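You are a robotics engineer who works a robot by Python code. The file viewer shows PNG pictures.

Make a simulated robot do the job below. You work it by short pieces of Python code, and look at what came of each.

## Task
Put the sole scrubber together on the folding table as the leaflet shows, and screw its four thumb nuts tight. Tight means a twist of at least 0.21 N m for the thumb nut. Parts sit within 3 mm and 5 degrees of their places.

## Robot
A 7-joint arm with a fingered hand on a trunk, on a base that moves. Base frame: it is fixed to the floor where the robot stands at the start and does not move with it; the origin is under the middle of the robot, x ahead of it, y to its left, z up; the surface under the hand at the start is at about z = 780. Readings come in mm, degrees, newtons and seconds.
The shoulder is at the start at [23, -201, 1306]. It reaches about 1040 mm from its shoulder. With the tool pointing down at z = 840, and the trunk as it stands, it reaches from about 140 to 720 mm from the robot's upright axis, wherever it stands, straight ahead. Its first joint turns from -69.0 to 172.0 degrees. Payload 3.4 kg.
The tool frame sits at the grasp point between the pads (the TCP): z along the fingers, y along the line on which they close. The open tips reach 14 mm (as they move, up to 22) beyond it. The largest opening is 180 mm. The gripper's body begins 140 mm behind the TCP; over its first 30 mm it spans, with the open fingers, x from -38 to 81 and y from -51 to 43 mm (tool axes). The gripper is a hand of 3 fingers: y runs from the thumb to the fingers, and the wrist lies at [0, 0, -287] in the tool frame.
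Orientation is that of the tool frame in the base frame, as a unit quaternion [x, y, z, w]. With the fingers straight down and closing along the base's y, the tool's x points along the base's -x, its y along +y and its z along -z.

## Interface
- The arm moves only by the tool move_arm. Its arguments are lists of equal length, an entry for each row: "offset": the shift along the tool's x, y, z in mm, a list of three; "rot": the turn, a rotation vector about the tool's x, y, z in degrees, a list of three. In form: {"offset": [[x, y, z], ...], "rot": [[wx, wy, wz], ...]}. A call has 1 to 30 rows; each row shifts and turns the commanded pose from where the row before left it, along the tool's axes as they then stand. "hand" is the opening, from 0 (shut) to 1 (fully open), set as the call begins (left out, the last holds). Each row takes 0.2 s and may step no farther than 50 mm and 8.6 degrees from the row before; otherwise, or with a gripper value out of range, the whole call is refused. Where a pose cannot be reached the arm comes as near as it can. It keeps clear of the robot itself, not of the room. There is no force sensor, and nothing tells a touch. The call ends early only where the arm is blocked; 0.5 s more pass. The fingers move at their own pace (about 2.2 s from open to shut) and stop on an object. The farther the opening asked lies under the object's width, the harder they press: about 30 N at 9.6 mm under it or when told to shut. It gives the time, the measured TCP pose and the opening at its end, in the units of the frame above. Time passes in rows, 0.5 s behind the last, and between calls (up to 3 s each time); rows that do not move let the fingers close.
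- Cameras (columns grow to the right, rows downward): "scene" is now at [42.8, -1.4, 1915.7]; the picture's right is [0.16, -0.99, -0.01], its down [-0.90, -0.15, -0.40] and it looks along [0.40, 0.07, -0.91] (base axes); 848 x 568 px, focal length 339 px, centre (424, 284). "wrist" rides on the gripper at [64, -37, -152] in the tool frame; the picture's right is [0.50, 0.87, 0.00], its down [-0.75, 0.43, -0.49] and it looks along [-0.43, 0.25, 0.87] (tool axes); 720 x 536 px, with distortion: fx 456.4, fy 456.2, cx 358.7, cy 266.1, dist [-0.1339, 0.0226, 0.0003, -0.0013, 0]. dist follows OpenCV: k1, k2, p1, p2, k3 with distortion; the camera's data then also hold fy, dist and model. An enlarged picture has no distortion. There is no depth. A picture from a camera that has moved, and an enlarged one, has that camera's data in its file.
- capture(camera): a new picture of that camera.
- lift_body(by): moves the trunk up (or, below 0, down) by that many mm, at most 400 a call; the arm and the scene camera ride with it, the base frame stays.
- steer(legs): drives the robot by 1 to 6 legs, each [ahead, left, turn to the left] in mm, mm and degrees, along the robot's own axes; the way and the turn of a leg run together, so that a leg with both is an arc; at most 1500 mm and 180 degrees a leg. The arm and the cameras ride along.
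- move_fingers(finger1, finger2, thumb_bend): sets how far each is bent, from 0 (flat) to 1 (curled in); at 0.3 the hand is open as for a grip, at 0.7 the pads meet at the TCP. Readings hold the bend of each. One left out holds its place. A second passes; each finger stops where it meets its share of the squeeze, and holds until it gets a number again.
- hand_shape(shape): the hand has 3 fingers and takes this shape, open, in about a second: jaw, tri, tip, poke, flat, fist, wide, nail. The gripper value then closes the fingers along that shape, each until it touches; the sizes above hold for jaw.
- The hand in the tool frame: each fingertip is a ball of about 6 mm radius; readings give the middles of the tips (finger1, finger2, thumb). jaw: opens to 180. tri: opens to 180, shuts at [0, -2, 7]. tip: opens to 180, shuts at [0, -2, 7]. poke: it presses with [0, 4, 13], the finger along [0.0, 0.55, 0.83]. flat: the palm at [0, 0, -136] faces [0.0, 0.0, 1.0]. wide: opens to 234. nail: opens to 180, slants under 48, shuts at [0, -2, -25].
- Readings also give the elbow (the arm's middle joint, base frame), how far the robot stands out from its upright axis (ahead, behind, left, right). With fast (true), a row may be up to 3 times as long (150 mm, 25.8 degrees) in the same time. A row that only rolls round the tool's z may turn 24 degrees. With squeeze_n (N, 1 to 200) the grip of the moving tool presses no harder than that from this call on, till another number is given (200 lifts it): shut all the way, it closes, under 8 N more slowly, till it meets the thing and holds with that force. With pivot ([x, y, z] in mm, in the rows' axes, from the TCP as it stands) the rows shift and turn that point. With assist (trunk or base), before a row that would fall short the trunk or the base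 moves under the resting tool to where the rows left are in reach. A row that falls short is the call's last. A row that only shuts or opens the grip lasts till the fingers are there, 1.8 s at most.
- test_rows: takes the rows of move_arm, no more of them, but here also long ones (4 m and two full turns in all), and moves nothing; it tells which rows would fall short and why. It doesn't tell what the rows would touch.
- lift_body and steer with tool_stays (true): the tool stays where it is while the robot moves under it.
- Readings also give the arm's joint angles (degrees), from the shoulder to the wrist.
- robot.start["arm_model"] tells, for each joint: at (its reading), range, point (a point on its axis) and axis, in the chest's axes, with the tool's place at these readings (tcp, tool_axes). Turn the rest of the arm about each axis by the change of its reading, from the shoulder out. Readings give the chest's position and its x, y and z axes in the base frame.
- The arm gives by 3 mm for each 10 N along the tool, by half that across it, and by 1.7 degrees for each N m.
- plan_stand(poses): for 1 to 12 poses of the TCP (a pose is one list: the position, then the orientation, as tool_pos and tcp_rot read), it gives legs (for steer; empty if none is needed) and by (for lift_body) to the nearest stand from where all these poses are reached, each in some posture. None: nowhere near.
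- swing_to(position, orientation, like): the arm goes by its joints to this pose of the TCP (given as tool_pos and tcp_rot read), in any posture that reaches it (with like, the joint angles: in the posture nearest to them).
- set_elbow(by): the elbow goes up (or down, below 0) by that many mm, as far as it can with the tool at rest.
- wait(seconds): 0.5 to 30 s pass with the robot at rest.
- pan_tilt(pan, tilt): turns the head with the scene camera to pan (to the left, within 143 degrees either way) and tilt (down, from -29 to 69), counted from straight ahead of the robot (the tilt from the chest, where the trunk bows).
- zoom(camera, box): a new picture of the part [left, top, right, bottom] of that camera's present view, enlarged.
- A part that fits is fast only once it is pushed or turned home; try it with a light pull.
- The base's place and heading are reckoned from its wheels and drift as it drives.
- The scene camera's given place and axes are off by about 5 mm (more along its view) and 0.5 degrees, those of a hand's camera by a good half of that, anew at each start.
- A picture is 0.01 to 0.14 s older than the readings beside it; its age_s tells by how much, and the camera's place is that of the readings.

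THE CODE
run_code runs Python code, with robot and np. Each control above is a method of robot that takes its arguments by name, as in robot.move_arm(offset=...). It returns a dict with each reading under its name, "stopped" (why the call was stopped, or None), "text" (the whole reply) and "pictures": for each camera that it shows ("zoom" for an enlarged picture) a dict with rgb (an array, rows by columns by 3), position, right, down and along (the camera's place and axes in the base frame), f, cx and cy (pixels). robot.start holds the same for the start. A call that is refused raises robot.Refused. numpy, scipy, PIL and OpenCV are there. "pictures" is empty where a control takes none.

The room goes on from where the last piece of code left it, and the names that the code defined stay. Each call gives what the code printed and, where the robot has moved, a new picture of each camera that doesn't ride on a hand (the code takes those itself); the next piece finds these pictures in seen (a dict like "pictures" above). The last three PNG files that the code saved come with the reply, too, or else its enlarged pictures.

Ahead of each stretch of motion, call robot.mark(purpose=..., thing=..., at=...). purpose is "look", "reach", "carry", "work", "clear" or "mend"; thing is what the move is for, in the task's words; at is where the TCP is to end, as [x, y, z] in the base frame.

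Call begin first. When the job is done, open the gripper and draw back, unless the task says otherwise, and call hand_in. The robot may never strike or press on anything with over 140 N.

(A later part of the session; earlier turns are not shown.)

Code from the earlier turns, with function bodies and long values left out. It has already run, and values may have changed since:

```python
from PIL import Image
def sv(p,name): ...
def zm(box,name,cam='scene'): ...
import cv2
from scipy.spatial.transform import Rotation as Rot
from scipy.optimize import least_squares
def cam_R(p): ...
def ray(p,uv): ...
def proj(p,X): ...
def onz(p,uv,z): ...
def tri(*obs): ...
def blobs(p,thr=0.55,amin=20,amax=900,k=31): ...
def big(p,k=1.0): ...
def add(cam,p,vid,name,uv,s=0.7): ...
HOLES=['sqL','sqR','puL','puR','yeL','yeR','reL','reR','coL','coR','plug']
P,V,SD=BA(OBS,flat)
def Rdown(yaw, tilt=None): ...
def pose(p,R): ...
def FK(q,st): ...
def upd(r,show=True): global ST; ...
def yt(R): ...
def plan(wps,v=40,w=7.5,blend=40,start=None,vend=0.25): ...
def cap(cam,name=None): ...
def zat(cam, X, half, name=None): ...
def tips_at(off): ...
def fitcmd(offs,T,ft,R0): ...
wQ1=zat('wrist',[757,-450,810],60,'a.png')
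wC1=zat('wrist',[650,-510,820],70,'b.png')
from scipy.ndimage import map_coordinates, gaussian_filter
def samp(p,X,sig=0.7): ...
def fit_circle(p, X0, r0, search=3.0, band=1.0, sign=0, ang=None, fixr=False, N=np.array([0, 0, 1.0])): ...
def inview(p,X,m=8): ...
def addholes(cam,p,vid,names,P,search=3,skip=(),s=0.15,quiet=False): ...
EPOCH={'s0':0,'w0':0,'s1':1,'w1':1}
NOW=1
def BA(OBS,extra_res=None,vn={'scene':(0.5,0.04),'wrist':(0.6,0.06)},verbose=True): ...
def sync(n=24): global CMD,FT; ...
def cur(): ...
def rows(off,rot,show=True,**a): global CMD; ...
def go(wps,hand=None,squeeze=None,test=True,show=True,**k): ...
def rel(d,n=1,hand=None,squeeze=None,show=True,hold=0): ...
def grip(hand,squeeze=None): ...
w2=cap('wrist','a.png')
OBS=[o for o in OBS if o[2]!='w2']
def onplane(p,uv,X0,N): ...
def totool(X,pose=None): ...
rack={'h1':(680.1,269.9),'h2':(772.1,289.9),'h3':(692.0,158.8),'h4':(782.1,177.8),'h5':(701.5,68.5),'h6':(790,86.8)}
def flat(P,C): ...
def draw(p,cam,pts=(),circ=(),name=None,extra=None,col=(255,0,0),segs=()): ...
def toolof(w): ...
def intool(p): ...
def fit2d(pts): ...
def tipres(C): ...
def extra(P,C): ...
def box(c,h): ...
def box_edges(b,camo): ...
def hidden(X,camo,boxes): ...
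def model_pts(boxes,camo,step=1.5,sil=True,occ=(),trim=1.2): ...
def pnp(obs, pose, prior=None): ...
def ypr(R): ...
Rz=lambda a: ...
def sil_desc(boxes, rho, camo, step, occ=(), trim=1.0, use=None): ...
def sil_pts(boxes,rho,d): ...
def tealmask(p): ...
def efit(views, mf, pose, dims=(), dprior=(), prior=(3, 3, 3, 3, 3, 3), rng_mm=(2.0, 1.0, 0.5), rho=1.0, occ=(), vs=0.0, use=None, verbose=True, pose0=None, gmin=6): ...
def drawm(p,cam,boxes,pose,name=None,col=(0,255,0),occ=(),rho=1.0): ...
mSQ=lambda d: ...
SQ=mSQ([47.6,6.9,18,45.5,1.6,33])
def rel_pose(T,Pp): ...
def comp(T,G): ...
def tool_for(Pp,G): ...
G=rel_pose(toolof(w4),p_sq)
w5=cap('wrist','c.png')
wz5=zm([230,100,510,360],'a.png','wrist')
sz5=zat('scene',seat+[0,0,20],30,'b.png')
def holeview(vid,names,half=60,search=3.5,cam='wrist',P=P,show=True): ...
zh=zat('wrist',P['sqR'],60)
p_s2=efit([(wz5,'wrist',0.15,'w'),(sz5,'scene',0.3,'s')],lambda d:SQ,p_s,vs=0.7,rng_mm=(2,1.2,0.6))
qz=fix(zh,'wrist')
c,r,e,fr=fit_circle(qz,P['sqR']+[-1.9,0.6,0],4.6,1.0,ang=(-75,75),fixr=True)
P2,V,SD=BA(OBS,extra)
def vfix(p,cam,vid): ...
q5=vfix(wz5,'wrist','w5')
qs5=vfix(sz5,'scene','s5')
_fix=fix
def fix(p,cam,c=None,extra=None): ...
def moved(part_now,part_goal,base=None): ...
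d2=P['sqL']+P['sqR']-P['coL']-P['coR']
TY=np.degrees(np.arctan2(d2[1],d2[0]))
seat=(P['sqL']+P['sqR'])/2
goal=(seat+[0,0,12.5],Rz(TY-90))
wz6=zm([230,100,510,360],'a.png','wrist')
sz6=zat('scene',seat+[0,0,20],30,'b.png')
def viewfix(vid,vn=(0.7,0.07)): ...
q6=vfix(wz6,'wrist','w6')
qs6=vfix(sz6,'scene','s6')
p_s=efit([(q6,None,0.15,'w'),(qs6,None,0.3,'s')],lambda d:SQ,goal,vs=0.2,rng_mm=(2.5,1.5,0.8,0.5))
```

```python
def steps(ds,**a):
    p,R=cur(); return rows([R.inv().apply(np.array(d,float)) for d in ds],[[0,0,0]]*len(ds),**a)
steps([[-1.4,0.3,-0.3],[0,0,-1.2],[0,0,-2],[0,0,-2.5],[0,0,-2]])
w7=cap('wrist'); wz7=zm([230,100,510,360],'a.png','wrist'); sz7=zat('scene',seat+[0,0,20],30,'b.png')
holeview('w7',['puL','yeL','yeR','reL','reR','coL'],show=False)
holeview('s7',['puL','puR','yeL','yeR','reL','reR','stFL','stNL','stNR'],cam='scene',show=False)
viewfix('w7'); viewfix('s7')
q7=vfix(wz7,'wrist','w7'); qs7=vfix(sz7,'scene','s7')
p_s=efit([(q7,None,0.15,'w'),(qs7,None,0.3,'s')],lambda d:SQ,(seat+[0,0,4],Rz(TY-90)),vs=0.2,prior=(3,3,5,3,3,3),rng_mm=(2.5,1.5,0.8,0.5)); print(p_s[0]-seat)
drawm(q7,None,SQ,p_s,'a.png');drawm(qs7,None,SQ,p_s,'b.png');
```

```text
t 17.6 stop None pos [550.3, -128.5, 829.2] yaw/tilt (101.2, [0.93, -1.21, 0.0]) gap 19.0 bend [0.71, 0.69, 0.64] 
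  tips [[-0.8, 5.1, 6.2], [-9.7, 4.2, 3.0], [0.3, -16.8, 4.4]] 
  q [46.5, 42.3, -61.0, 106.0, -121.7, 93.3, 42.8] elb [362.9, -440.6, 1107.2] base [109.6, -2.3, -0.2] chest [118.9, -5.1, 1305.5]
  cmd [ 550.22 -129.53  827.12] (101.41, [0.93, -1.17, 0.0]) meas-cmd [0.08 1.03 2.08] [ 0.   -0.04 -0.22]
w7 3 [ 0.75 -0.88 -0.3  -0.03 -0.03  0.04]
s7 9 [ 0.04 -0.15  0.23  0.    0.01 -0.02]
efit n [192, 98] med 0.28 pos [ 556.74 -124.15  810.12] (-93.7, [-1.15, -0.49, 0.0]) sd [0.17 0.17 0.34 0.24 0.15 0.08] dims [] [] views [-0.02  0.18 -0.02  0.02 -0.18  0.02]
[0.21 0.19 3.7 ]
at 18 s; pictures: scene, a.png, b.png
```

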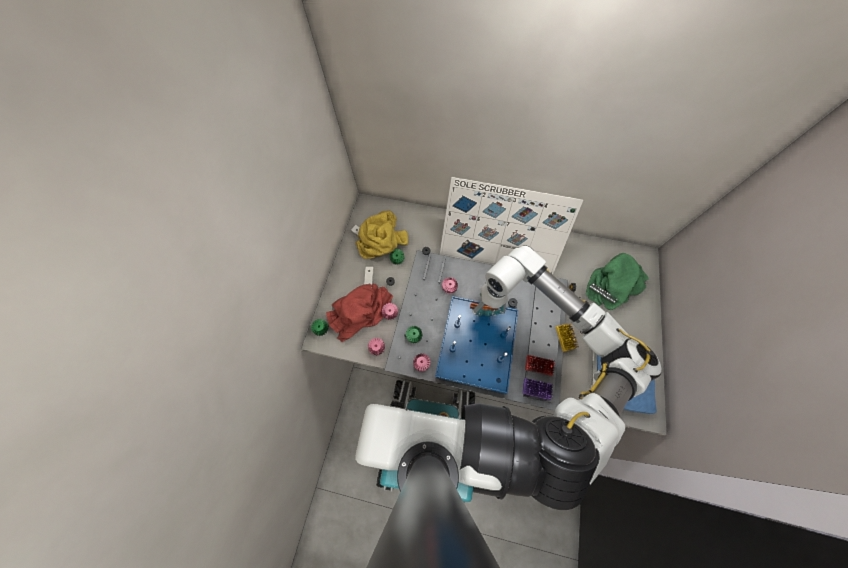

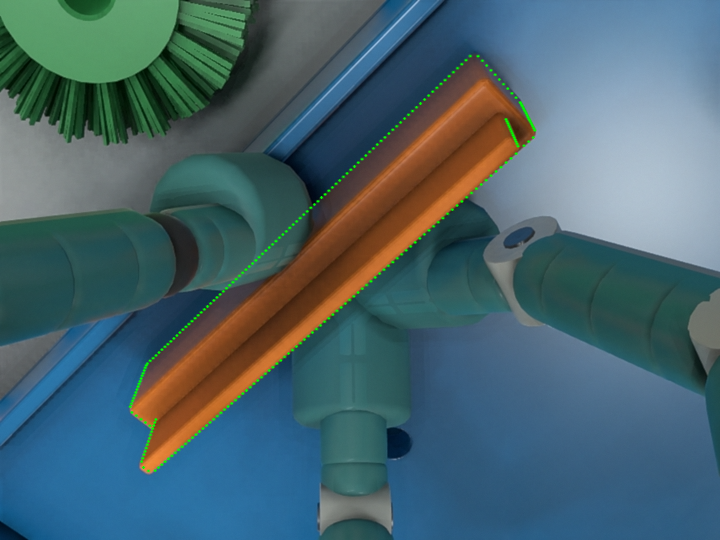

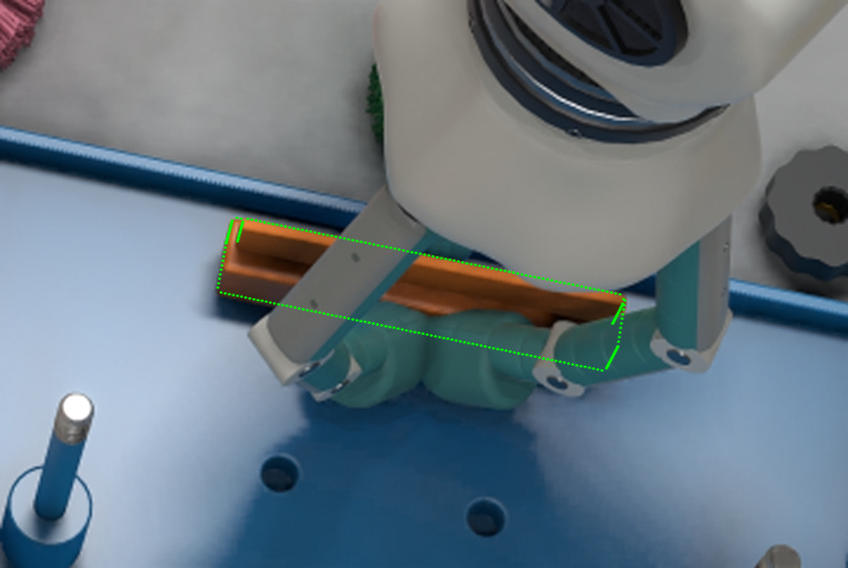

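```python
NV=[8]
def look(model,guess,whs=('puL','puR','yeL','yeR','reL','reR','coL','coR','sqL','sqR','plug'),box=(230,100,510,360),shalf=30,prior=(3,3,5,3,3,3),rng_mm=(2.5,1.5,0.8,0.5),usew=True,uses=True,**k):
    n=NV[0]; NV[0]+=1; wv,sv_='w%d'%n,'s%d'%n
    w=cap('wrist'); wz=zm(list(box),'a.png','wrist'); sz=zat('scene',guess[0]+[0,0,15],shalf,'b.png')
    holeview(wv,list(whs),show=False); holeview(sv_,HOLES+['stFL','stFR','stNL','stNR'],cam='scene',show=False)
    viewfix(wv); viewfix(sv_); q=vfix(wz,'wrist',wv); qs=vfix(sz,'scene',sv_)
    global LAST; LAST=dict(w=w,q=q,qs=qs,tool=toolof(w),wv=wv,sv=sv_)
    if model is None: return
    p=efit(([(q,None,0.15,'w')] if usew else [])+([(qs,None,0.3,'s')] if uses else []),lambda d:model,guess,vs=0.2,prior=prior,rng_mm=rng_mm,**k)
    drawm(q,None,model,p,'a.png');drawm(qs,None,model,p,'b.png'); print('tool by cam',toolof(w)[0]); return p
robot.mark(purpose='work',thing='orange squeegee',at=(CMD[0]-[0,0,4.5]).tolist())
steps([[0,0,-1.5]]*3)
p_s=look(SQ,(seat+[0,0,1],Rz(TY-90))); print(p_s[0]-seat)
```

```text
t 18.4 stop None pos [550.3, -128.2, 825.7] yaw/tilt (101.12, [0.88, -1.46, 0.0]) gap 18.9 bend [0.71, 0.7, 0.64] 
  tips [[-0.8, 5.1, 6.2], [-7.8, 4.4, 4.2], [0.3, -16.8, 4.4]] 
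  q [46.3, 42.4, -61.1, 105.8, -121.9, 93.0, 42.6] elb [363.9, -438.6, 1103.1] base [109.6, -2.3, -0.2] chest [118.5, -5.2, 1305.6]
  cmd [ 550.22 -129.53  822.62] (101.41, [0.93, -1.17, 0.0]) meas-cmd [0.08 1.33 3.08] [-0.05 -0.29 -0.29]
w8 6 [ 0.04 -0.02 -4.71  0.01  0.42  0.36]
s8 13 [-0.13 -0.18  0.58  0.01  0.   -0.01]
efit n [132, 107] med 0.24 pos [ 555.6  -124.2   809.45] (-93.5, [0.6, 0.86, -0.0]) sd [0.19 0.17 0.56 0.32 0.46 0.09] dims [] [] views [ 0.03  0.14  0.   -0.03 -0.13  0.  ]
tool by cam [ 551.48 -129.6   825.16]
[-0.93  0.14  3.02]
at 18 s; pictures: scene, a.png, b.png
```

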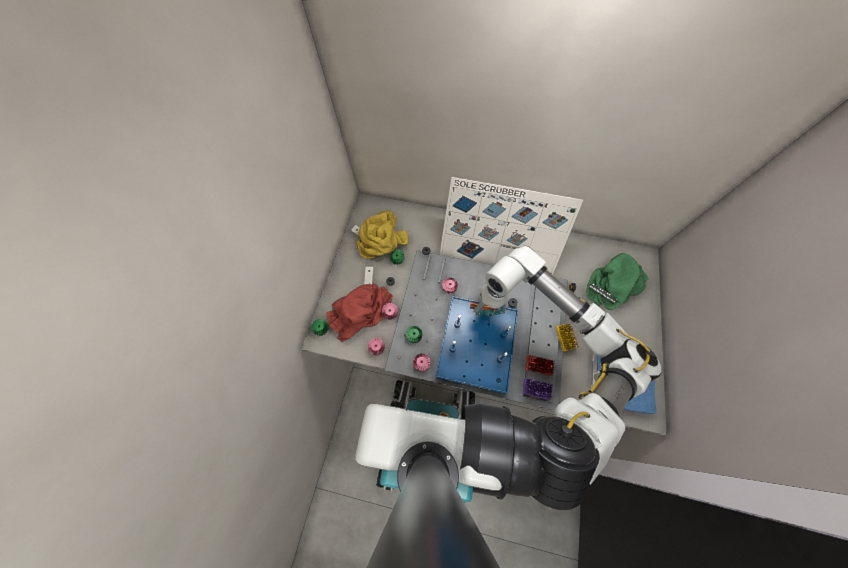

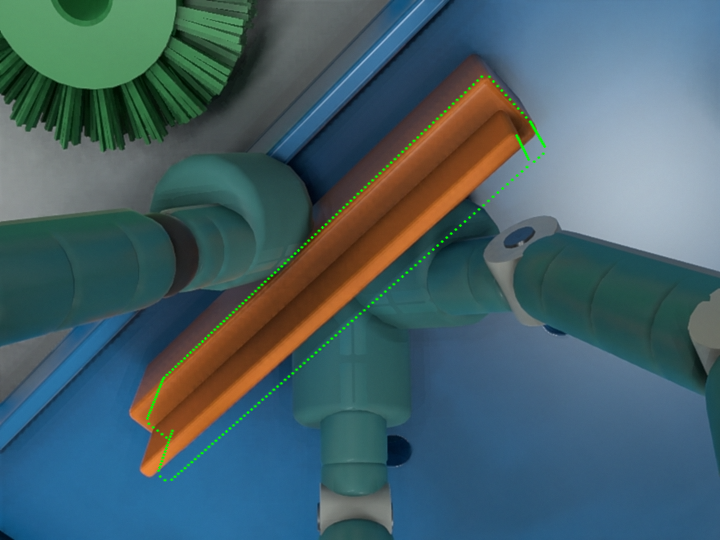

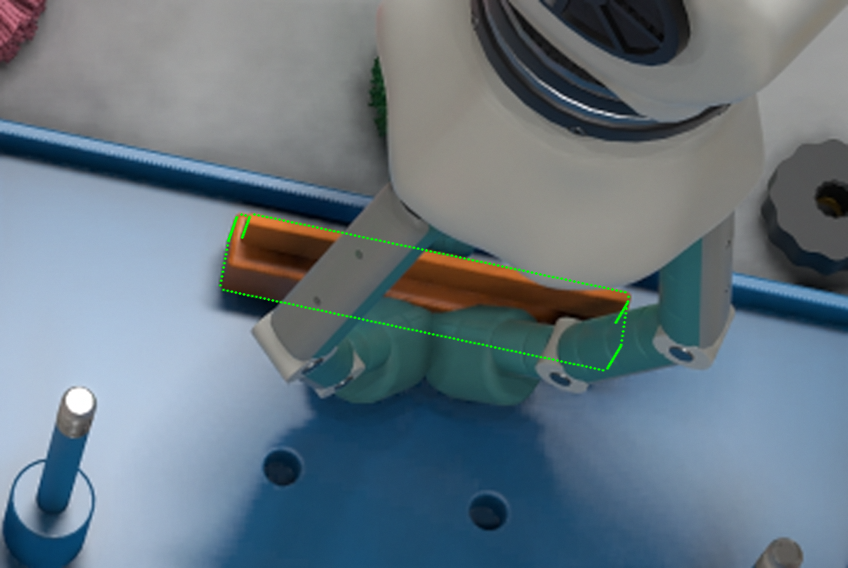

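```python
def holeview(vid,names,half=60,search=3.0,cam='wrist',P=P,show=True,tol=0.7):
    base=cap(cam); q=fix(base,cam); EPOCH[vid]=NOW; got=[]
    for k in names:
        if not inview(q,P[k],14): continue
        z=zat(cam,P[k],half); qz=fix(z,cam)
        if not inview(qz,P[k],25): continue
        r0=8.35 if k=='plug' else (3.0 if k.startswith('st') else 4.7 if k[0]=='h' else 4.4)
        c,r,e,fr=fit_circle(qz,P[k],r0,search,sign=-1 if k.startswith('st') else 1)
        a=np.linspace(0,6.283,36,endpoint=False); U=np.stack([np.cos(a),np.sin(a),0*a],1)
        ci=samp(qz,c+U*(r-0.7)).sum(1); co=samp(qz,c+U*(r+0.7)).sum(1); con=np.mean((ci>co*1.1) if k.startswith('st') else (co>ci*1.12))
        ok=fr>0.6 and abs(r-r0)<0.35 and con>0.7
        if show: print(vid,k,(c-P[k])[:2],round(r,2),round(e,2),round(fr,2),round(con,2),ok)
        if ok: got.append((k,z,qz,c))
    if not got: return []
    D=np.array([g[3]-P[g[0]] for g in got]); dist=np.linalg.norm(D[:,None]-D[None],axis=2); i=np.argmax((dist<tol).sum(1)-0.01*np.linalg.norm(D,axis=1))
    got=[g for g,dd in zip(got,dist[i]) if dd<tol*1.3]
    for k,z,qz,c in got:
        mmpx=np.linalg.norm(c-qz['position'])/qz['f']; add(cam,z,vid,k,proj(qz,c),max(0.12/mmpx,0.3))
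    return [g[0] for g in got]
OBS[:]=[o for o in OBS if o[2] not in('w8','s8')]
p_s=look(SQ,(seat+[0,0,1],Rz(TY-90))); print(p_s[0]-seat)
```

```text
w9 2 [ 0.5   1.04 -0.1   0.02 -0.01 -0.01]
s9 12 [-0.1  -0.1   0.23  0.    0.01 -0.  ]
efit n [191, 93] med 0.27 pos [ 557.18 -124.11  808.28] (-93.73, [0.38, -1.01, 0.0]) sd [0.17 0.18 0.34 0.27 0.15 0.09] dims [] [] views [-0.03 -0.02 -0.01  0.03  0.02  0.01]
tool by cam [ 551.48 -129.6   825.16]
[0.64 0.24 1.86]
at 18 s; pictures: a.png, b.png
```

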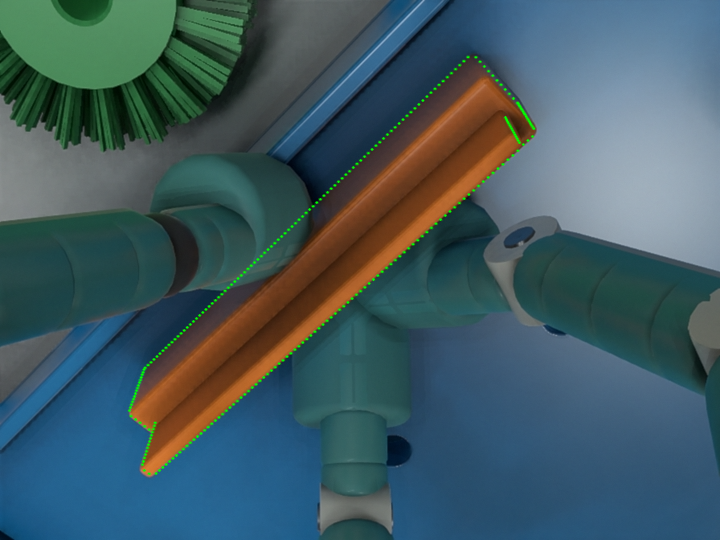

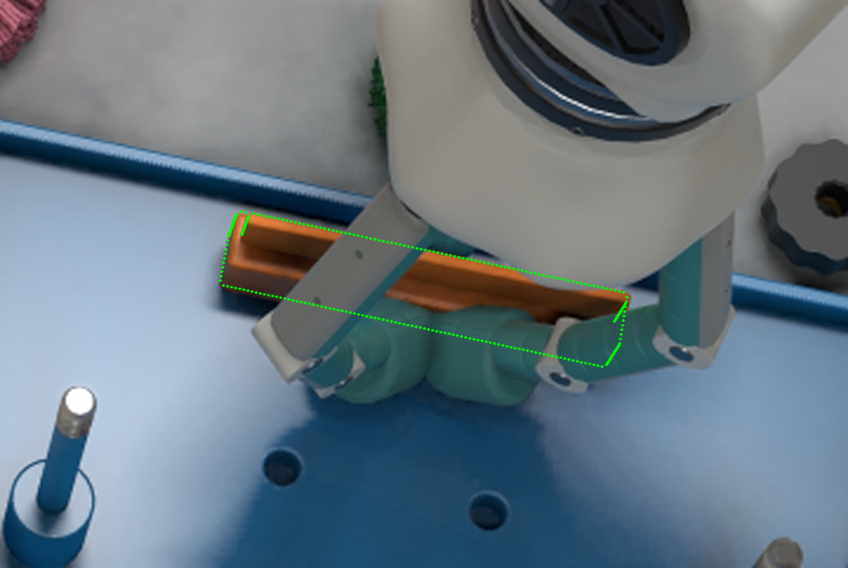

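```python
Rt=Rdown(TY+90); ey=Rt.apply([0,1,0])
pp=seat+ey*2.6
rel([0,0,1.5],1,hand=0.21,hold=1,show=False)
go([(np.r_[pp[:2],841.5],Rt)],v=14,w=6)
rel([0,0,0],1,hand=0.06,squeeze=8)
steps([[0,0,-3],[0,0,-3],[0,0,-2.5],[0,0,-2],[0,0,-2]])
p_s=look(SQ,(seat+[0,0,1],Rz(TY-90))); print(p_s[0]-seat)
```

```text
t 21.0 stop None pos [553.7, -125.2, 840.6] yaw/tilt (86.51, [-0.0, -0.16, -0.0]) gap 39.0 bend [0.62, 0.62, 0.61] 
  tips [[22.2, 13.8, 6.4], [-21.3, 12.2, 7.8], [0.0, -26.3, 7.6]] 
  q [46.8, 40.1, -58.7, 105.1, -121.5, 97.5, 57.1] elb [369.6, -426.6, 1102.7] base [109.6, -2.3, -0.2] chest [119.1, -5.2, 1304.1]
  cmd [ 553.94 -124.18  841.5 ] (86.31, [0.0, 0.0, 0.0]) meas-cmd [-0.24 -1.02 -0.9 ] [-0.01 -0.16  0.2 ]
t 22.2 stop None pos [553.3, -125.3, 840.2] yaw/tilt (86.51, [0.25, 0.07, 0.0]) gap 12.1 bend [0.71, 0.69, 0.67] 
  tips [[3.8, 3.0, 4.5], [-5.7, 7.1, 6.0], [0.5, -9.4, 6.0]] 
  q [46.7, 40.2, -58.7, 105.0, -121.4, 97.4, 57.0] elb [369.6, -426.6, 1102.7] base [109.5, -2.3, -0.2] chest [118.9, -5.1, 1304.1]
  cmd [ 553.94 -124.18  841.5 ] (86.31, [0.0, 0.0, 0.0]) meas-cmd [-0.64 -1.12 -1.3 ] [0.25 0.07 0.2 ]
t 23.8 stop None pos [555.4, -123.9, 839.0] yaw/tilt (86.44, [0.15, -0.33, 0.0]) gap 13.6 bend [0.71, 0.69, 0.67] 
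  tips [[4.2, 4.0, 4.3], [-5.4, 8.9, 5.8], [0.5, -8.7, 4.6]] 
  q [46.5, 40.1, -58.7, 104.5, -121.8, 96.8, 56.7] elb [367.0, -427.6, 1098.1] base [109.5, -2.3, -0.2] chest [116.1, -5.8, 1304.8]
  cmd [ 553.94 -124.18  829.  ] (86.31, [0.0, 0.0, 0.0]) meas-cmd [ 1.46  0.28 10.  ] [ 0.15 -0.33  0.12]
w10 3 [-0.15 -0.39  0.47 -0.01  0.02 -0.06]
s10 12 [-0.01 -0.02  0.23  0.    0.01  0.  ]
efit n [235, 81] med 0.37 pos [ 556.93 -124.19  808.3 ] (-93.71, [0.21, -0.47, 0.0]) sd [0.17 0.19 0.34 0.27 0.14 0.07] dims [] [] views [-0.02  0.   -0.01  0.02 -0.    0.01]
tool by cam [ 554.14 -123.67  839.4 ]
[0.39 0.16 1.87]
at 24 s; pictures: scene, a.png, b.png
```

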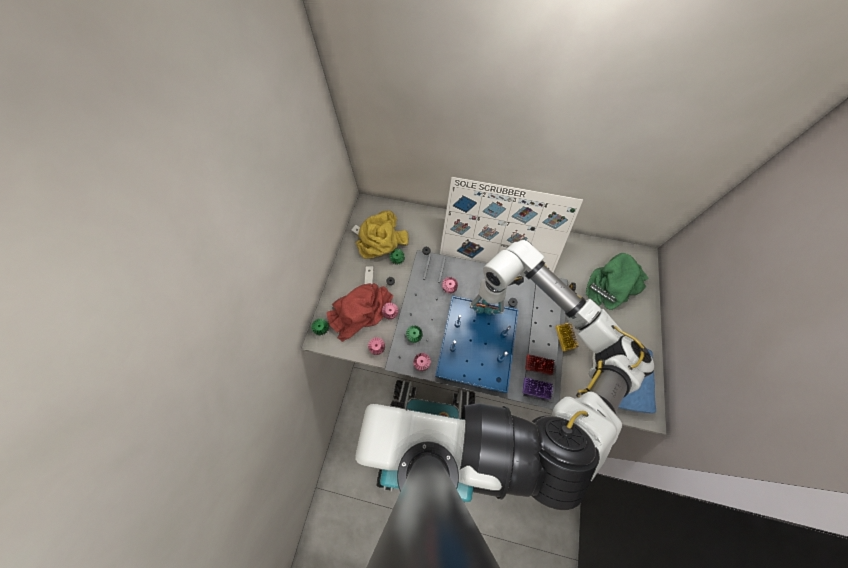

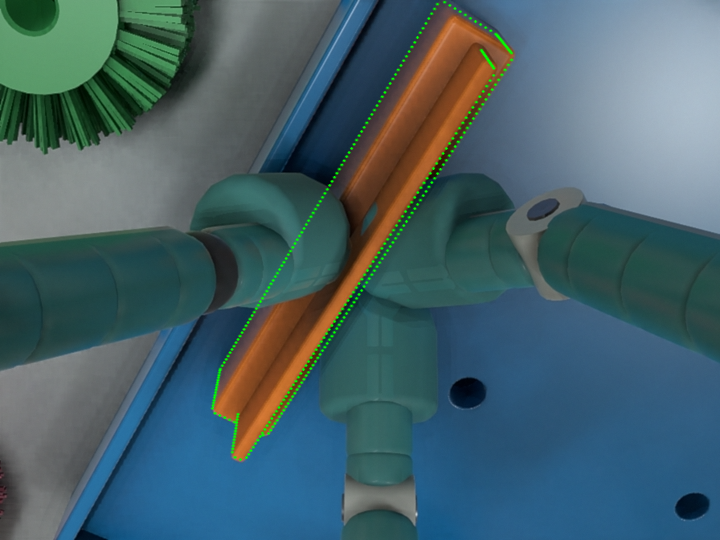

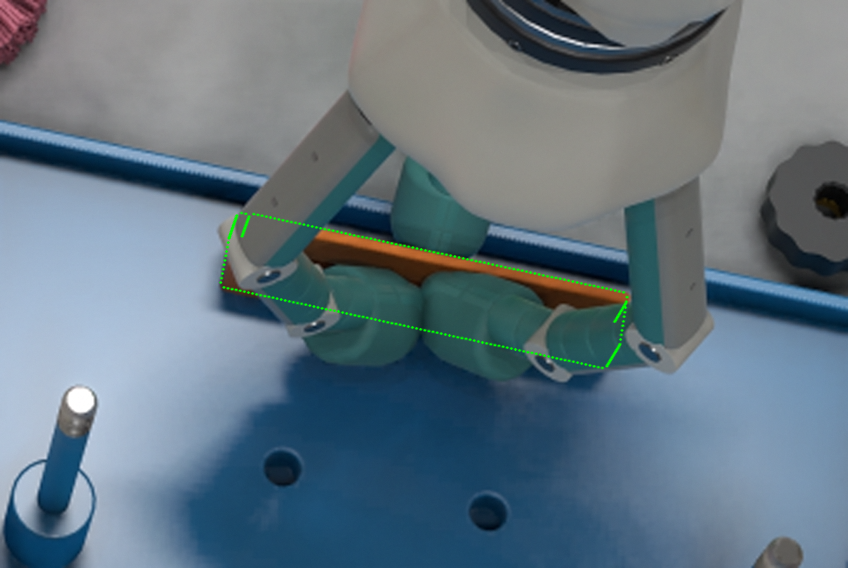

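```python
SQ=mSQ([47.6,6.9,19.8,45.5,1.6,34.8])
sC=zat('scene',[660,-520,820],24,'a.png'); qsC=fix(sC,'scene',extra=V[LAST['sv']])
sG=zat('scene',[720,-600,820],60,'b.png')
```

```text
at 24 s; pictures: a.png, b.png
```

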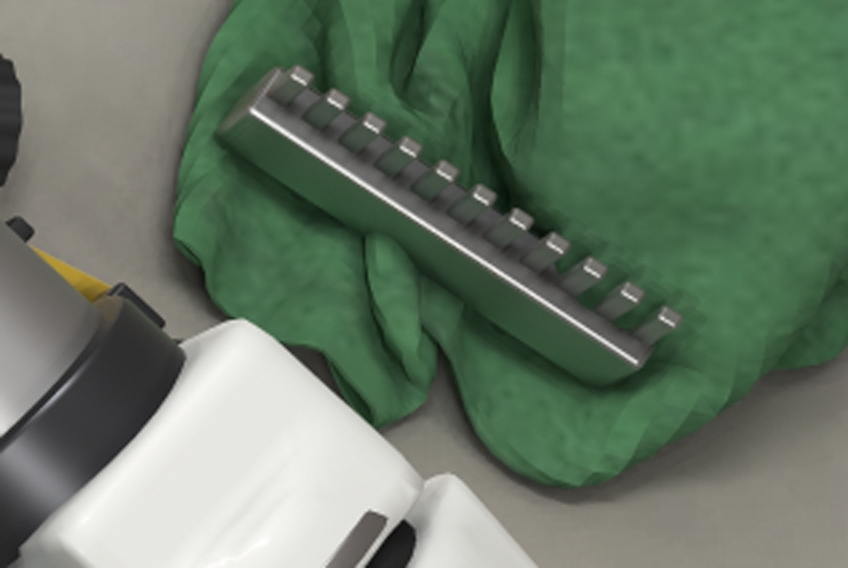

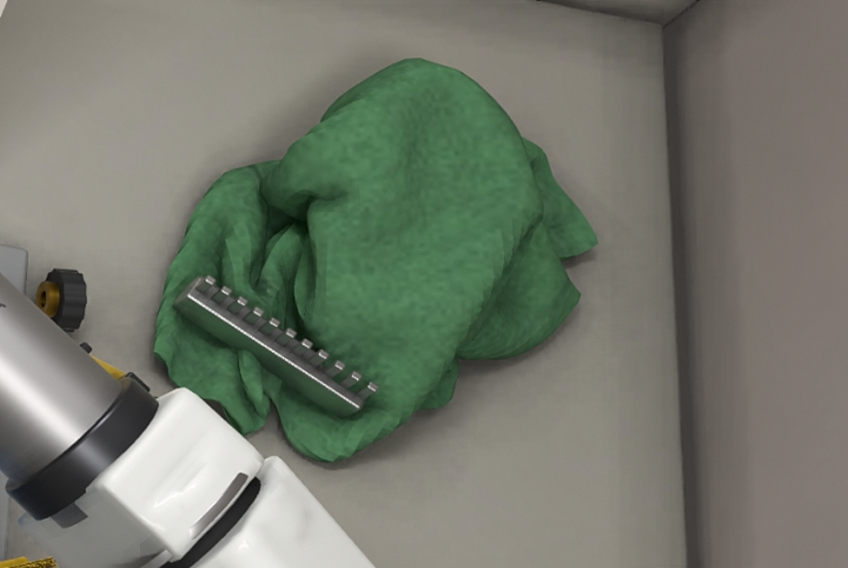

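```python
qC1=vfix(wC1,'wrist','w1')
pc={'nlT':((252,108),(438,495)),'nrT':((641,366),(131,146)),'nlB':((217,133),(465,450)),'t1':((301,75),(391,524)),'t11':((670,317),(88,196)),'t6':((484,194),(245,369)),'fold':((375,235),(347,330)),'tipL':((177,240),(548,388))}
PC={}
for k,(a,b) in pc.items():
    PC[k],e=tri((qsC,a),(qC1,b)); print(k,PC[k],e)
d=PC['t11']-PC['t1']; print(np.linalg.norm(d),np.degrees(np.arctan2(d[1],d[0])),np.degrees(np.arcsin(d[2]/np.linalg.norm(d))))
CO=[box([0,0,10],[47.6,6.9,10])]
p_c=pnp([(q,None,m,pc[k][i],3) for i,q in enumerate((qsC,qC1)) for k,m in (('nlT',[-47.3,-6.6,19.7]),('nrT',[47.3,-6.6,19.7]),('t1',[-44,0,33]),('t11',[44,0,33]),('t6',[0,0,33]))]+[(qsC,None,[-47.3,6.6,19.7],(277,69),3)],(PC['t6']-[0,0,33],Rz(-117)))
print(p_c[0],ypr(p_c[1]))
drawm(qsC,None,CO,p_c,'a.png');drawm(qC1,None,CO,p_c,'b.png');
```

```text
nlT [ 700.4  -488.34  811.8 ] [0.15, 0.15]
nrT [ 650.74 -567.87  813.5 ] [0.21, 0.21]
nlB [ 703.54 -489.91  789.01] [0.71, 0.71]
t1 [ 703.81 -493.58  823.79] [0.12, 0.12]
t11 [ 658.   -568.77  825.13] [0.01, 0.01]
t6 [ 680.91 -531.09  825.02] [0.04, 0.04]
fold [ 681.25 -521.02  796.05] [0.02, 0.02]
tipL [ 672.95 -477.7   796.68] [0.02, 0.02]
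88.04884474536473 -121.35308346315014 0.8725973265970709
pnp res [-1.3  0.2 -0.3  0.4  0.1 -0.2  0.1 -0.2 -0.   0.1  1.4 -0.6 -0.6 -0.6 -0.4  0.5 -0.1  0.3  0.2 -0.2  1.  -1.2]
[ 682.69 -532.69  791.98] (-121.33, [-2.78, -3.13, 0.0])
at 24 s; pictures: a.png, b.png
```

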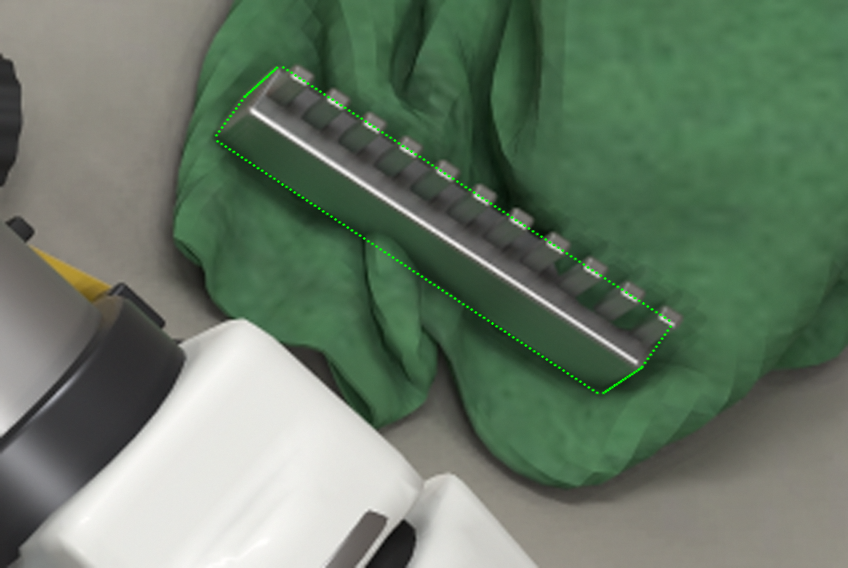

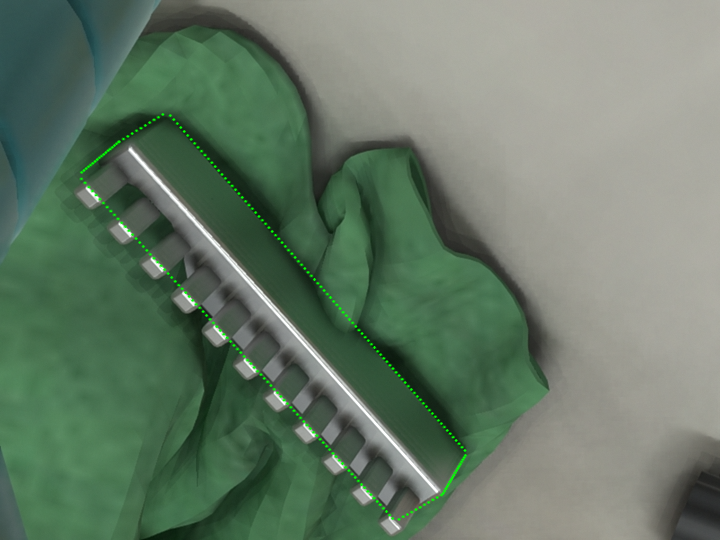

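```python
from scipy.ndimage import uniform_filter
import matplotlib
```

```text
Traceback (most recent call last):
  File "code37", line 3, in <module>
    import matplotlib
ModuleNotFoundError: No module named 'matplotlib'
at 24 s; pictures: none, as the robot has not moved
```

```python
from scipy.ndimage import uniform_filter
def sweep(views,xr,yr,zr,res=1.0,win=11):
    xs=np.arange(xr[1],xr[0],-res); ys=np.arange(yr[1],yr[0],-res); X,Y=np.meshgrid(xs,ys,indexing='ij'); zs=np.arange(zr[0],zr[1],1.0); Sc=[]; 
    gs=[np.log(gaussian_filter(v['rgb'].astype(np.float32).mean(2),0.7)+8) for v in views]; ms=[cv2.dilate(cv2.morphologyEx(tealmask(v).astype(np.uint8),cv2.MORPH_OPEN,np.ones((3,3))),np.ones((7,7))) for v in views]
    for z in zs:
        Pn=np.stack([X,Y,X*0+z],-1).reshape(-1,3); I=[];M=[]
        for v,g,m in zip(views,gs,ms):
            uv=proj(v,Pn); a=map_coordinates(g,[uv[:,1],uv[:,0]],order=1,cval=0).reshape(X.shape); ok=(map_coordinates(1-m.astype(np.float32),[uv[:,1],uv[:,0]],order=1,cval=0)>0.9).reshape(X.shape)
            a=a-uniform_filter(a,win); I.append(a/np.sqrt(uniform_filter(a*a,win)+1e-5)); M.append(uniform_filter(ok.astype(np.float32),win)>0.95)
        s=np.zeros(X.shape); 
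        for i in range(len(views)):
            for j in range(i): s+=uniform_filter(I[i]*I[j],win)*(M[i]&M[j])
        Sc.append(s)
    Sc=gaussian_filter(np.array(Sc),(1,2,2)); Z=zs[Sc.argmax(0)]; 
    uv=proj(views[0],np.stack([X,Y,Z],-1).reshape(-1,3)); rgb=np.stack([map_coordinates(views[0]['rgb'][:,:,c],[uv[:,1],uv[:,0]],order=1) for c in range(3)],-1).reshape(X.shape+(3,))
    return xs,ys,Z,Sc.max(0),rgb
def showsweep(xs,ys,Z,C,rgb,name,k=3,step=15,cmin=0.3):
    im=cv2.resize(rgb,None,fx=k,fy=k,interpolation=cv2.INTER_CUBIC)
    for i in range(step//2,len(xs),step):
        for j in range(step//2,len(ys),step):
            if C[i,j]>cmin: cv2.putText(im,'%d'%(Z[i,j]-780),(j*k-8,i*k+4),0,0.4,(255,255,255),1,cv2.LINE_AA)
    for i in range(len(xs)):
        if xs[i]%20==0: cv2.putText(im,'%d'%xs[i],(0,i*k+4),0,0.4,(255,255,0),1,cv2.LINE_AA)
    for j in range(len(ys)):
        if ys[j]%20==0: cv2.putText(im,'%d'%ys[j],(j*k-18,10),0,0.4,(255,255,0),1,cv2.LINE_AA)
    Image.fromarray(im).save(name)
qG=fix(sG,'scene',extra=V[LAST['sv']])
o=sweep([qG,qC1,vfix(w2,'wrist','w2'),vfix(wQ1,'wrist','w1')],(620,840),(-720,-460),(778,870)); showsweep(*o,'a.png',step=10)
```

```text
at 24 s; pictures: a.png
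```

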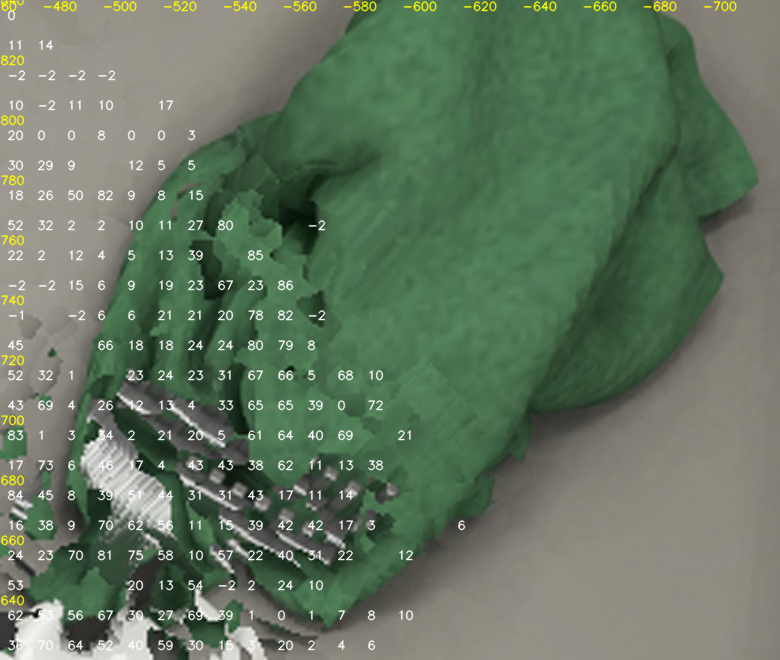

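```python
RG=Rot.from_matrix(np.diag([1.,-1,-1]))   # tool axes in a bar's own axes
def bar_tool(pp,z,y=-4.3,x=0): return (pp[0]+pp[1].apply([x,y,z]),pp[1]*RG)
Tc=bar_tool(p_c,20); print(Tc[0],yt(Tc[1]))
robot.mark(purpose='clear',thing='orange squeegee',at=[554,-124,880])
rel([0,0,11],2,hand=0.22,show=False)
robot.mark(purpose='reach',thing='grey comb',at=Tc[0].tolist())
p,R=cur()
go([(p+[0,0,65],R),(Tc[0]+[0,0,95],Tc[1]),(Tc[0]+[0,0,68],Tc[1])],v=42,blend=28)
wc2=cap('wrist','a.png'); wC2=zat('wrist',p_c[0]+[0,0,20],130,'b.png')
sq_s=zat('scene',seat,24); drawm(sq_s,'scene',SQ,(seat,Rz(TY-90)),'c.png');
```

```text
[ 677.93 -529.49  811.62] (58.67, [-2.78, -3.13, -0.0])
t 28.5 stop None pos [676.2, -529.5, 878.9] yaw/tilt (58.47, [-2.63, -3.05, -0.0]) gap 40.0 bend [0.61, 0.61, 0.61] 
  tips [[23.2, 13.3, 8.2], [-22.5, 12.7, 7.1], [0.3, -27.1, 6.9]] 
  q [50.0, 61.8, -45.7, 66.2, -112.2, 85.7, 28.9] elb [302.5, -528.1, 1194.4] base [109.6, -2.3, -0.2] chest [118.3, -7.8, 1305.1]
  cmd [ 677.93 -529.49  879.62] (58.67, [-2.78, -3.13, -0.0]) meas-cmd [-1.73 -0.01 -0.72] [ 0.16  0.07 -0.2 ]
at 28 s; pictures: scene, a.png, b.png, c.png
```

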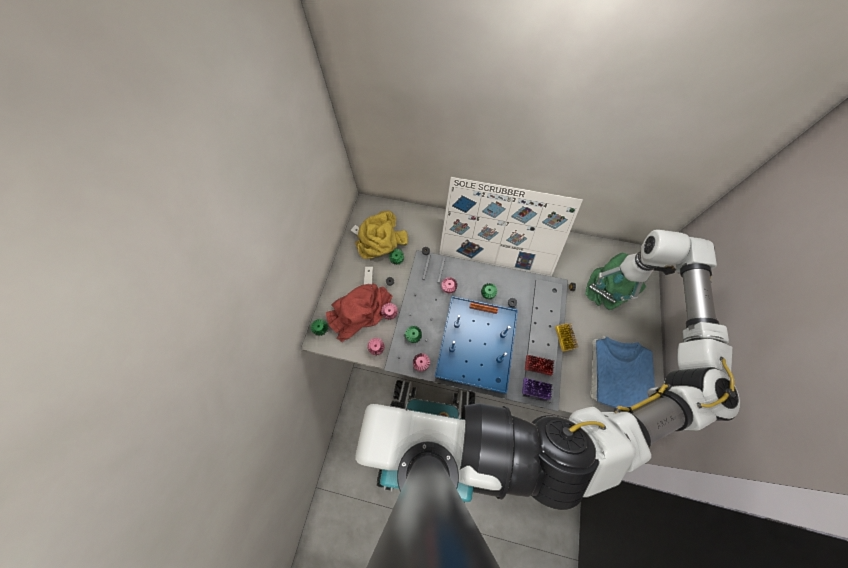

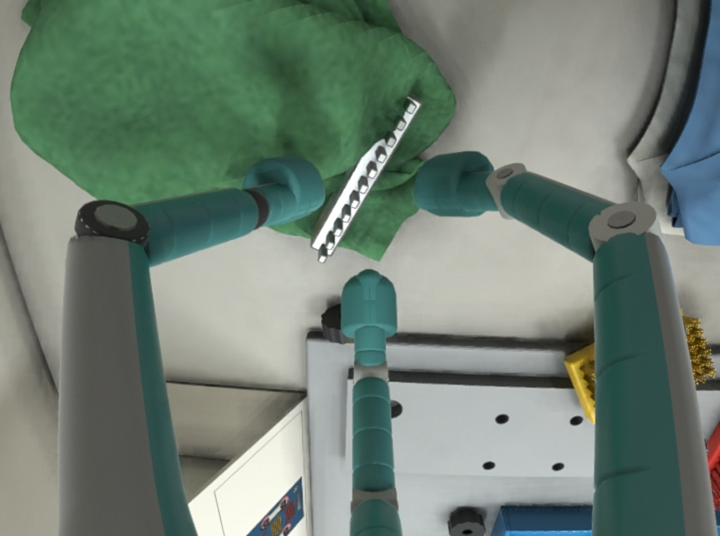

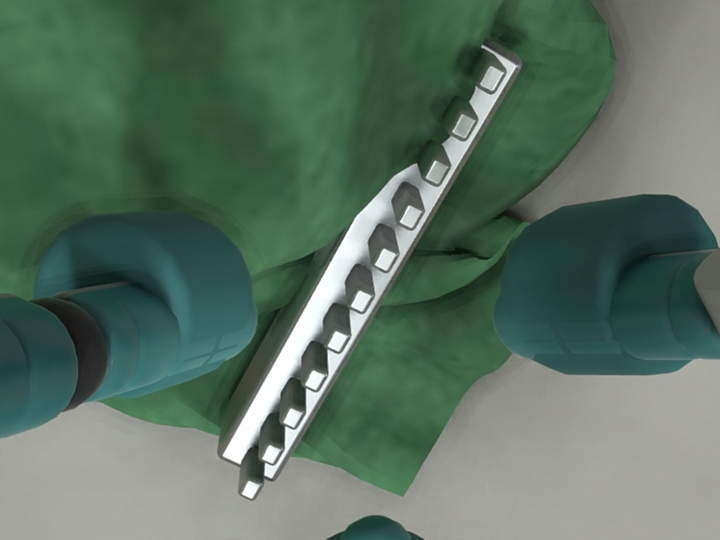

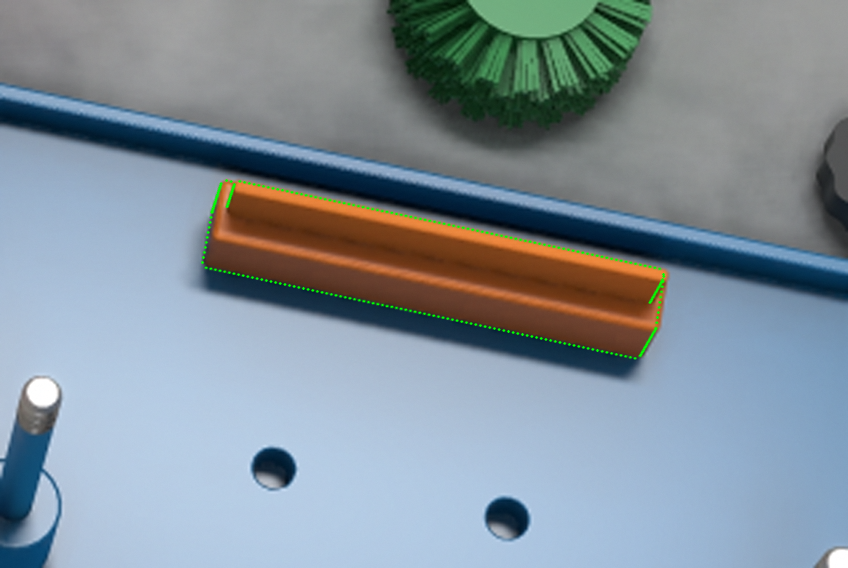

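```python
holeview('wc2',list(rack)); viewfix('wc2')
wC2b=zm([200,60,480,290],'b.png','wrist'); qC2=vfix(wC2b,'wrist','wc2'); qC2a=vfix(wC2,'wrist','wc2')
o=sweep([qsC,qC1,qC2,vfix(w2,'wrist','w2')],(640,790),(-620,-460),(778,870),res=0.5,win=17)
xs,ys,Z,C,rgb=o; showsweep(xs,ys,Z,C,rgb,'a.png',k=3,step=12,cmin=0.6)
p_c2=pnp([(q,None,m,pc[k][i],3) for i,q in enumerate((qsC,qC1)) for k,m in (('nlT',[-47.3,-6.6,19.7]),('nrT',[47.3,-6.6,19.7]),('t1',[-44,0,33]),('t11',[44,0,33]),('t6',[0,0,33]))]+[(qC2a,None,m,uv,2) for m,uv in (([-44,0,33],(250,490)),([44,0,33],(491,77)),([0,0,33],(360,299)),([47.3,-6.6,19.7],(521,63)),([-47.3,6.6,19.7],(219,457)),([-47.3,-6.6,19.7],(273,481)))],p_c)
print(p_c2[0],ypr(p_c2[1]))
```

```text
wc2 h1 [-2.52  2.4 ] 4.85 0.13 0.81 0.25 False
wc2 h2 [ 2.84 -1.27] 4.63 0.25 0.51 0.0 False
wc2 h3 [-0.27  0.53] 4.93 0.01 1.0 1.0 True
wc2 h4 [-0.31  0.52] 4.95 0.01 1.0 1.0 True
wc2 h5 [-0.12  0.71] 4.94 0.02 1.0 1.0 True
wc2 h6 [-0.11  0.52] 4.94 0.01 1.0 1.0 True
wc2 4 [ 0.11 -0.16  0.49 -0.01  0.   -0.01]
pnp res [-1.  -0.3 -0.6 -0.5  0.4 -0.1 -0.2 -0.4 -0.   0.   0.5 -0.8 -1.4 -0.7 -0.9 -0.1 -0.5 -0.4 -0.4 -0.9  0.5 -0.8 -0.2  0.2  0.5  0.4 -0.2  0.7 -1.4
 -0.2  0.2  0.8]
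[ 684.92 -533.69  790.43] (-120.77, [-3.08, -5.54, 0.0])
at 28 s; pictures: b.png, a.png
```

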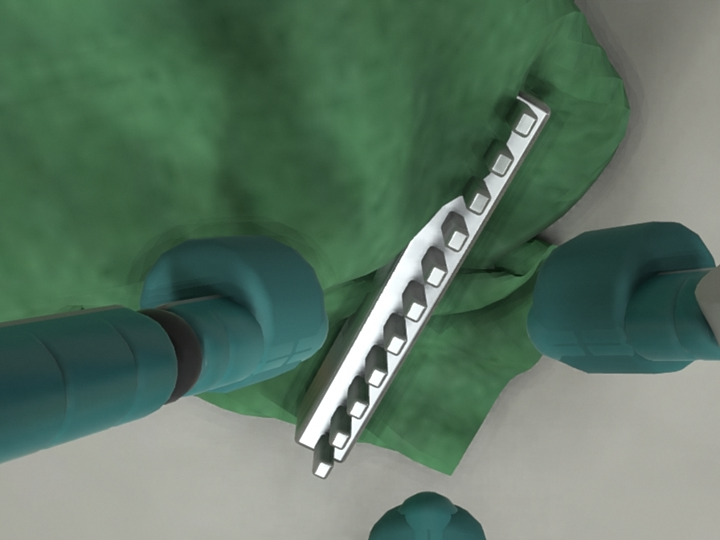

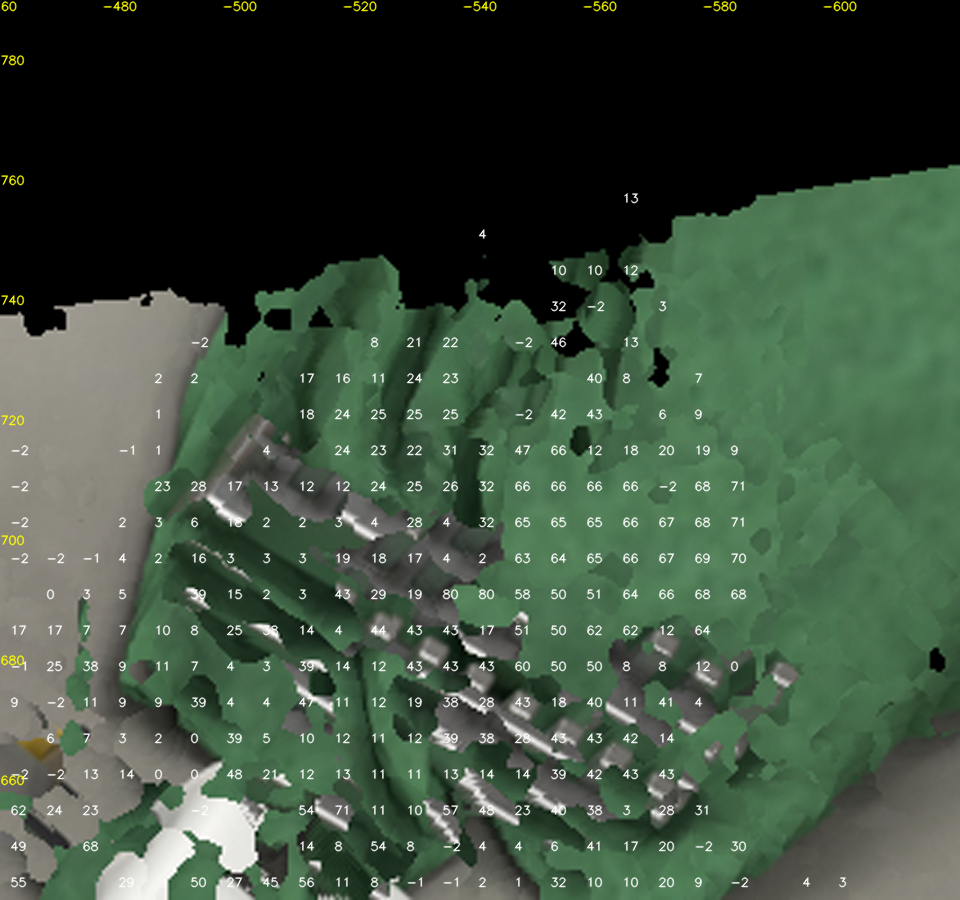

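```python
p_c=p_c2
Tc=bar_tool(p_c,22.5,y=-4.3,x=-22); print(Tc[0],yt(Tc[1]))
robot.mark(purpose='reach',thing='grey comb',at=Tc[0].tolist())
up=Tc[1].apply([0,0,-1])
go([(Tc[0]+up*35,Tc[1]),Tc],v=18,w=4,blend=12,hand=0.19)
wc3=cap('wrist'); wz=zm([230,60,510,340],'a.png','wrist'); drawm(wz,'wrist',CO,p_c,'a.png'); sz=zat('scene',p_c[0]+[0,0,20],30); drawm(sz,'scene',CO,p_c,'b.png'); print(toolof(wc3)[0])
```

```text
[ 690.32 -511.39  812.39] (59.23, [-3.08, -5.54, -0.0])
t 30.3 stop None pos [688.7, -511.1, 811.1] yaw/tilt (59.29, [-3.08, -5.71, -0.0]) gap 34.4 bend [0.62, 0.62, 0.62] 
  tips [[20.4, 10.9, 7.4], [-20.2, 12.4, 7.2], [-0.1, -24.3, 7.2]] 
  q [45.5, 58.0, -47.0, 63.8, -114.3, 76.8, 29.5] elb [307.0, -512.1, 1166.3] base [109.6, -2.3, -0.2] chest [118.3, -7.7, 1305.1]
  cmd [ 690.32 -511.39  812.39] (59.23, [-3.08, -5.54, -0.0]) meas-cmd [-1.62  0.29 -1.29] [-0.01 -0.17  0.06]
[ 689.5  -510.06  812.26]
at 30 s; pictures: scene, a.png, b.png
```

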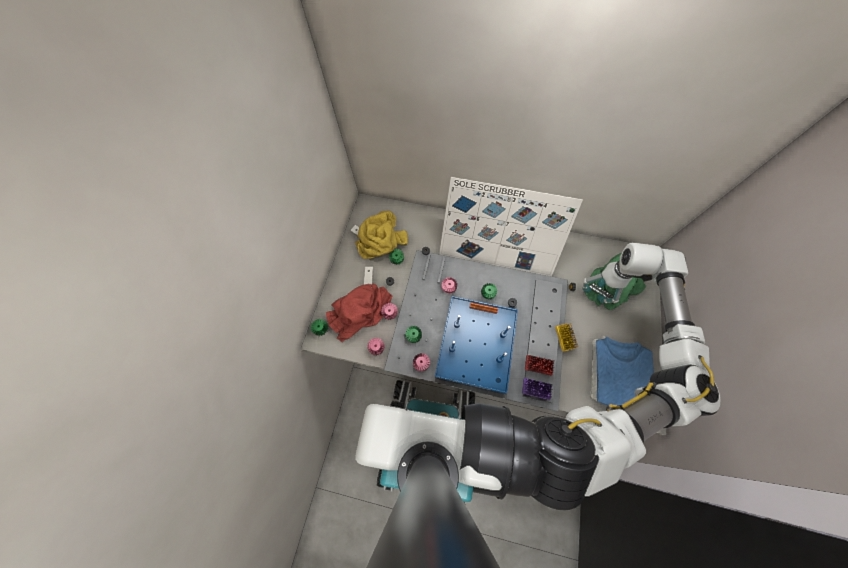

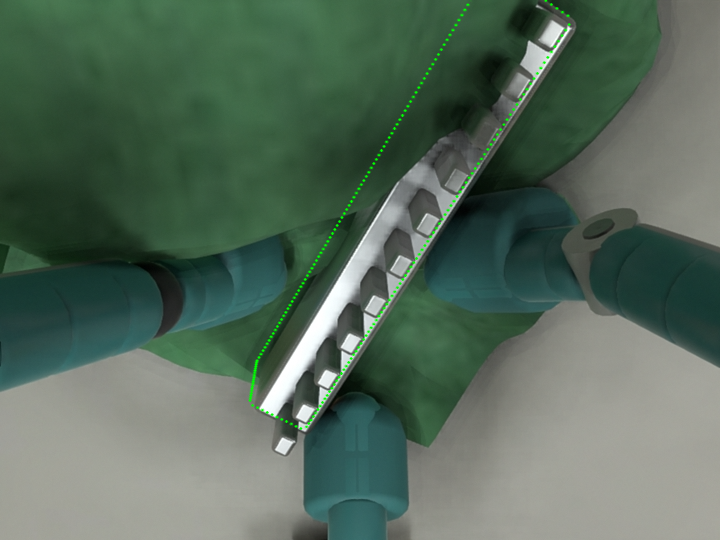

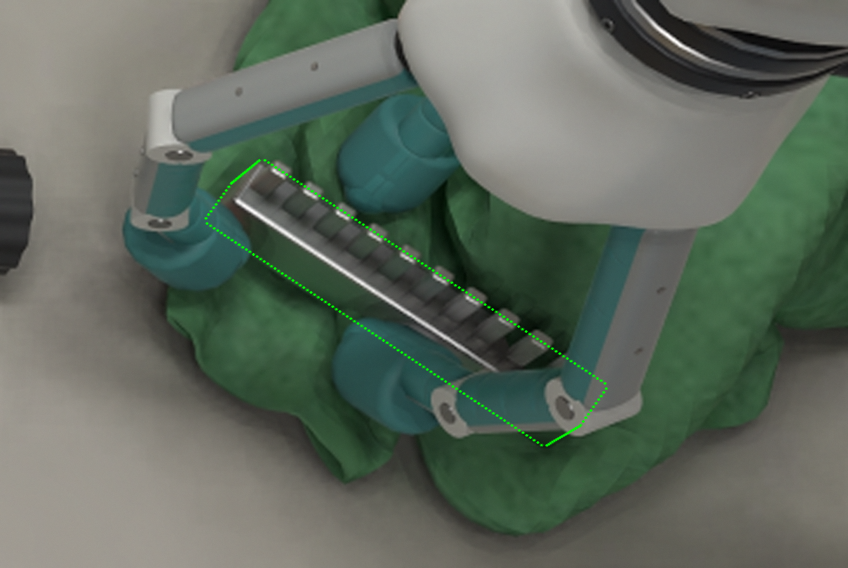

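```python
r=upd(robot.move_fingers(finger1=0.662,finger2=0.662,thumb_bend=0.68))
wc4=cap('wrist'); wz=zm([230,60,510,340],'a.png','wrist'); drawm(wz,'wrist',CO,p_c,'a.png'); sz=zat('scene',p_c[0]+[0,0,20],30); drawm(sz,'scene',CO,p_c,'b.png'); print(toolof(wc4)[0])
```

```text
t 31.7 stop None pos [688.7, -511.1, 811.0] yaw/tilt (59.29, [-3.08, -5.71, -0.0]) gap 11.9 bend [0.65, 0.66, 0.67] 
  tips [[13.7, 9.4, 7.4], [-13.1, 8.7, 8.2], [0.5, -14.0, 7.9]] 
  q [45.5, 58.1, -47.0, 63.8, -114.3, 76.8, 29.5] elb [307.0, -512.1, 1166.3] base [109.6, -2.3, -0.2] chest [118.4, -7.7, 1305.1]
[ 689.43 -510.11  812.25]
at 32 s; pictures: scene, a.png, b.png
```

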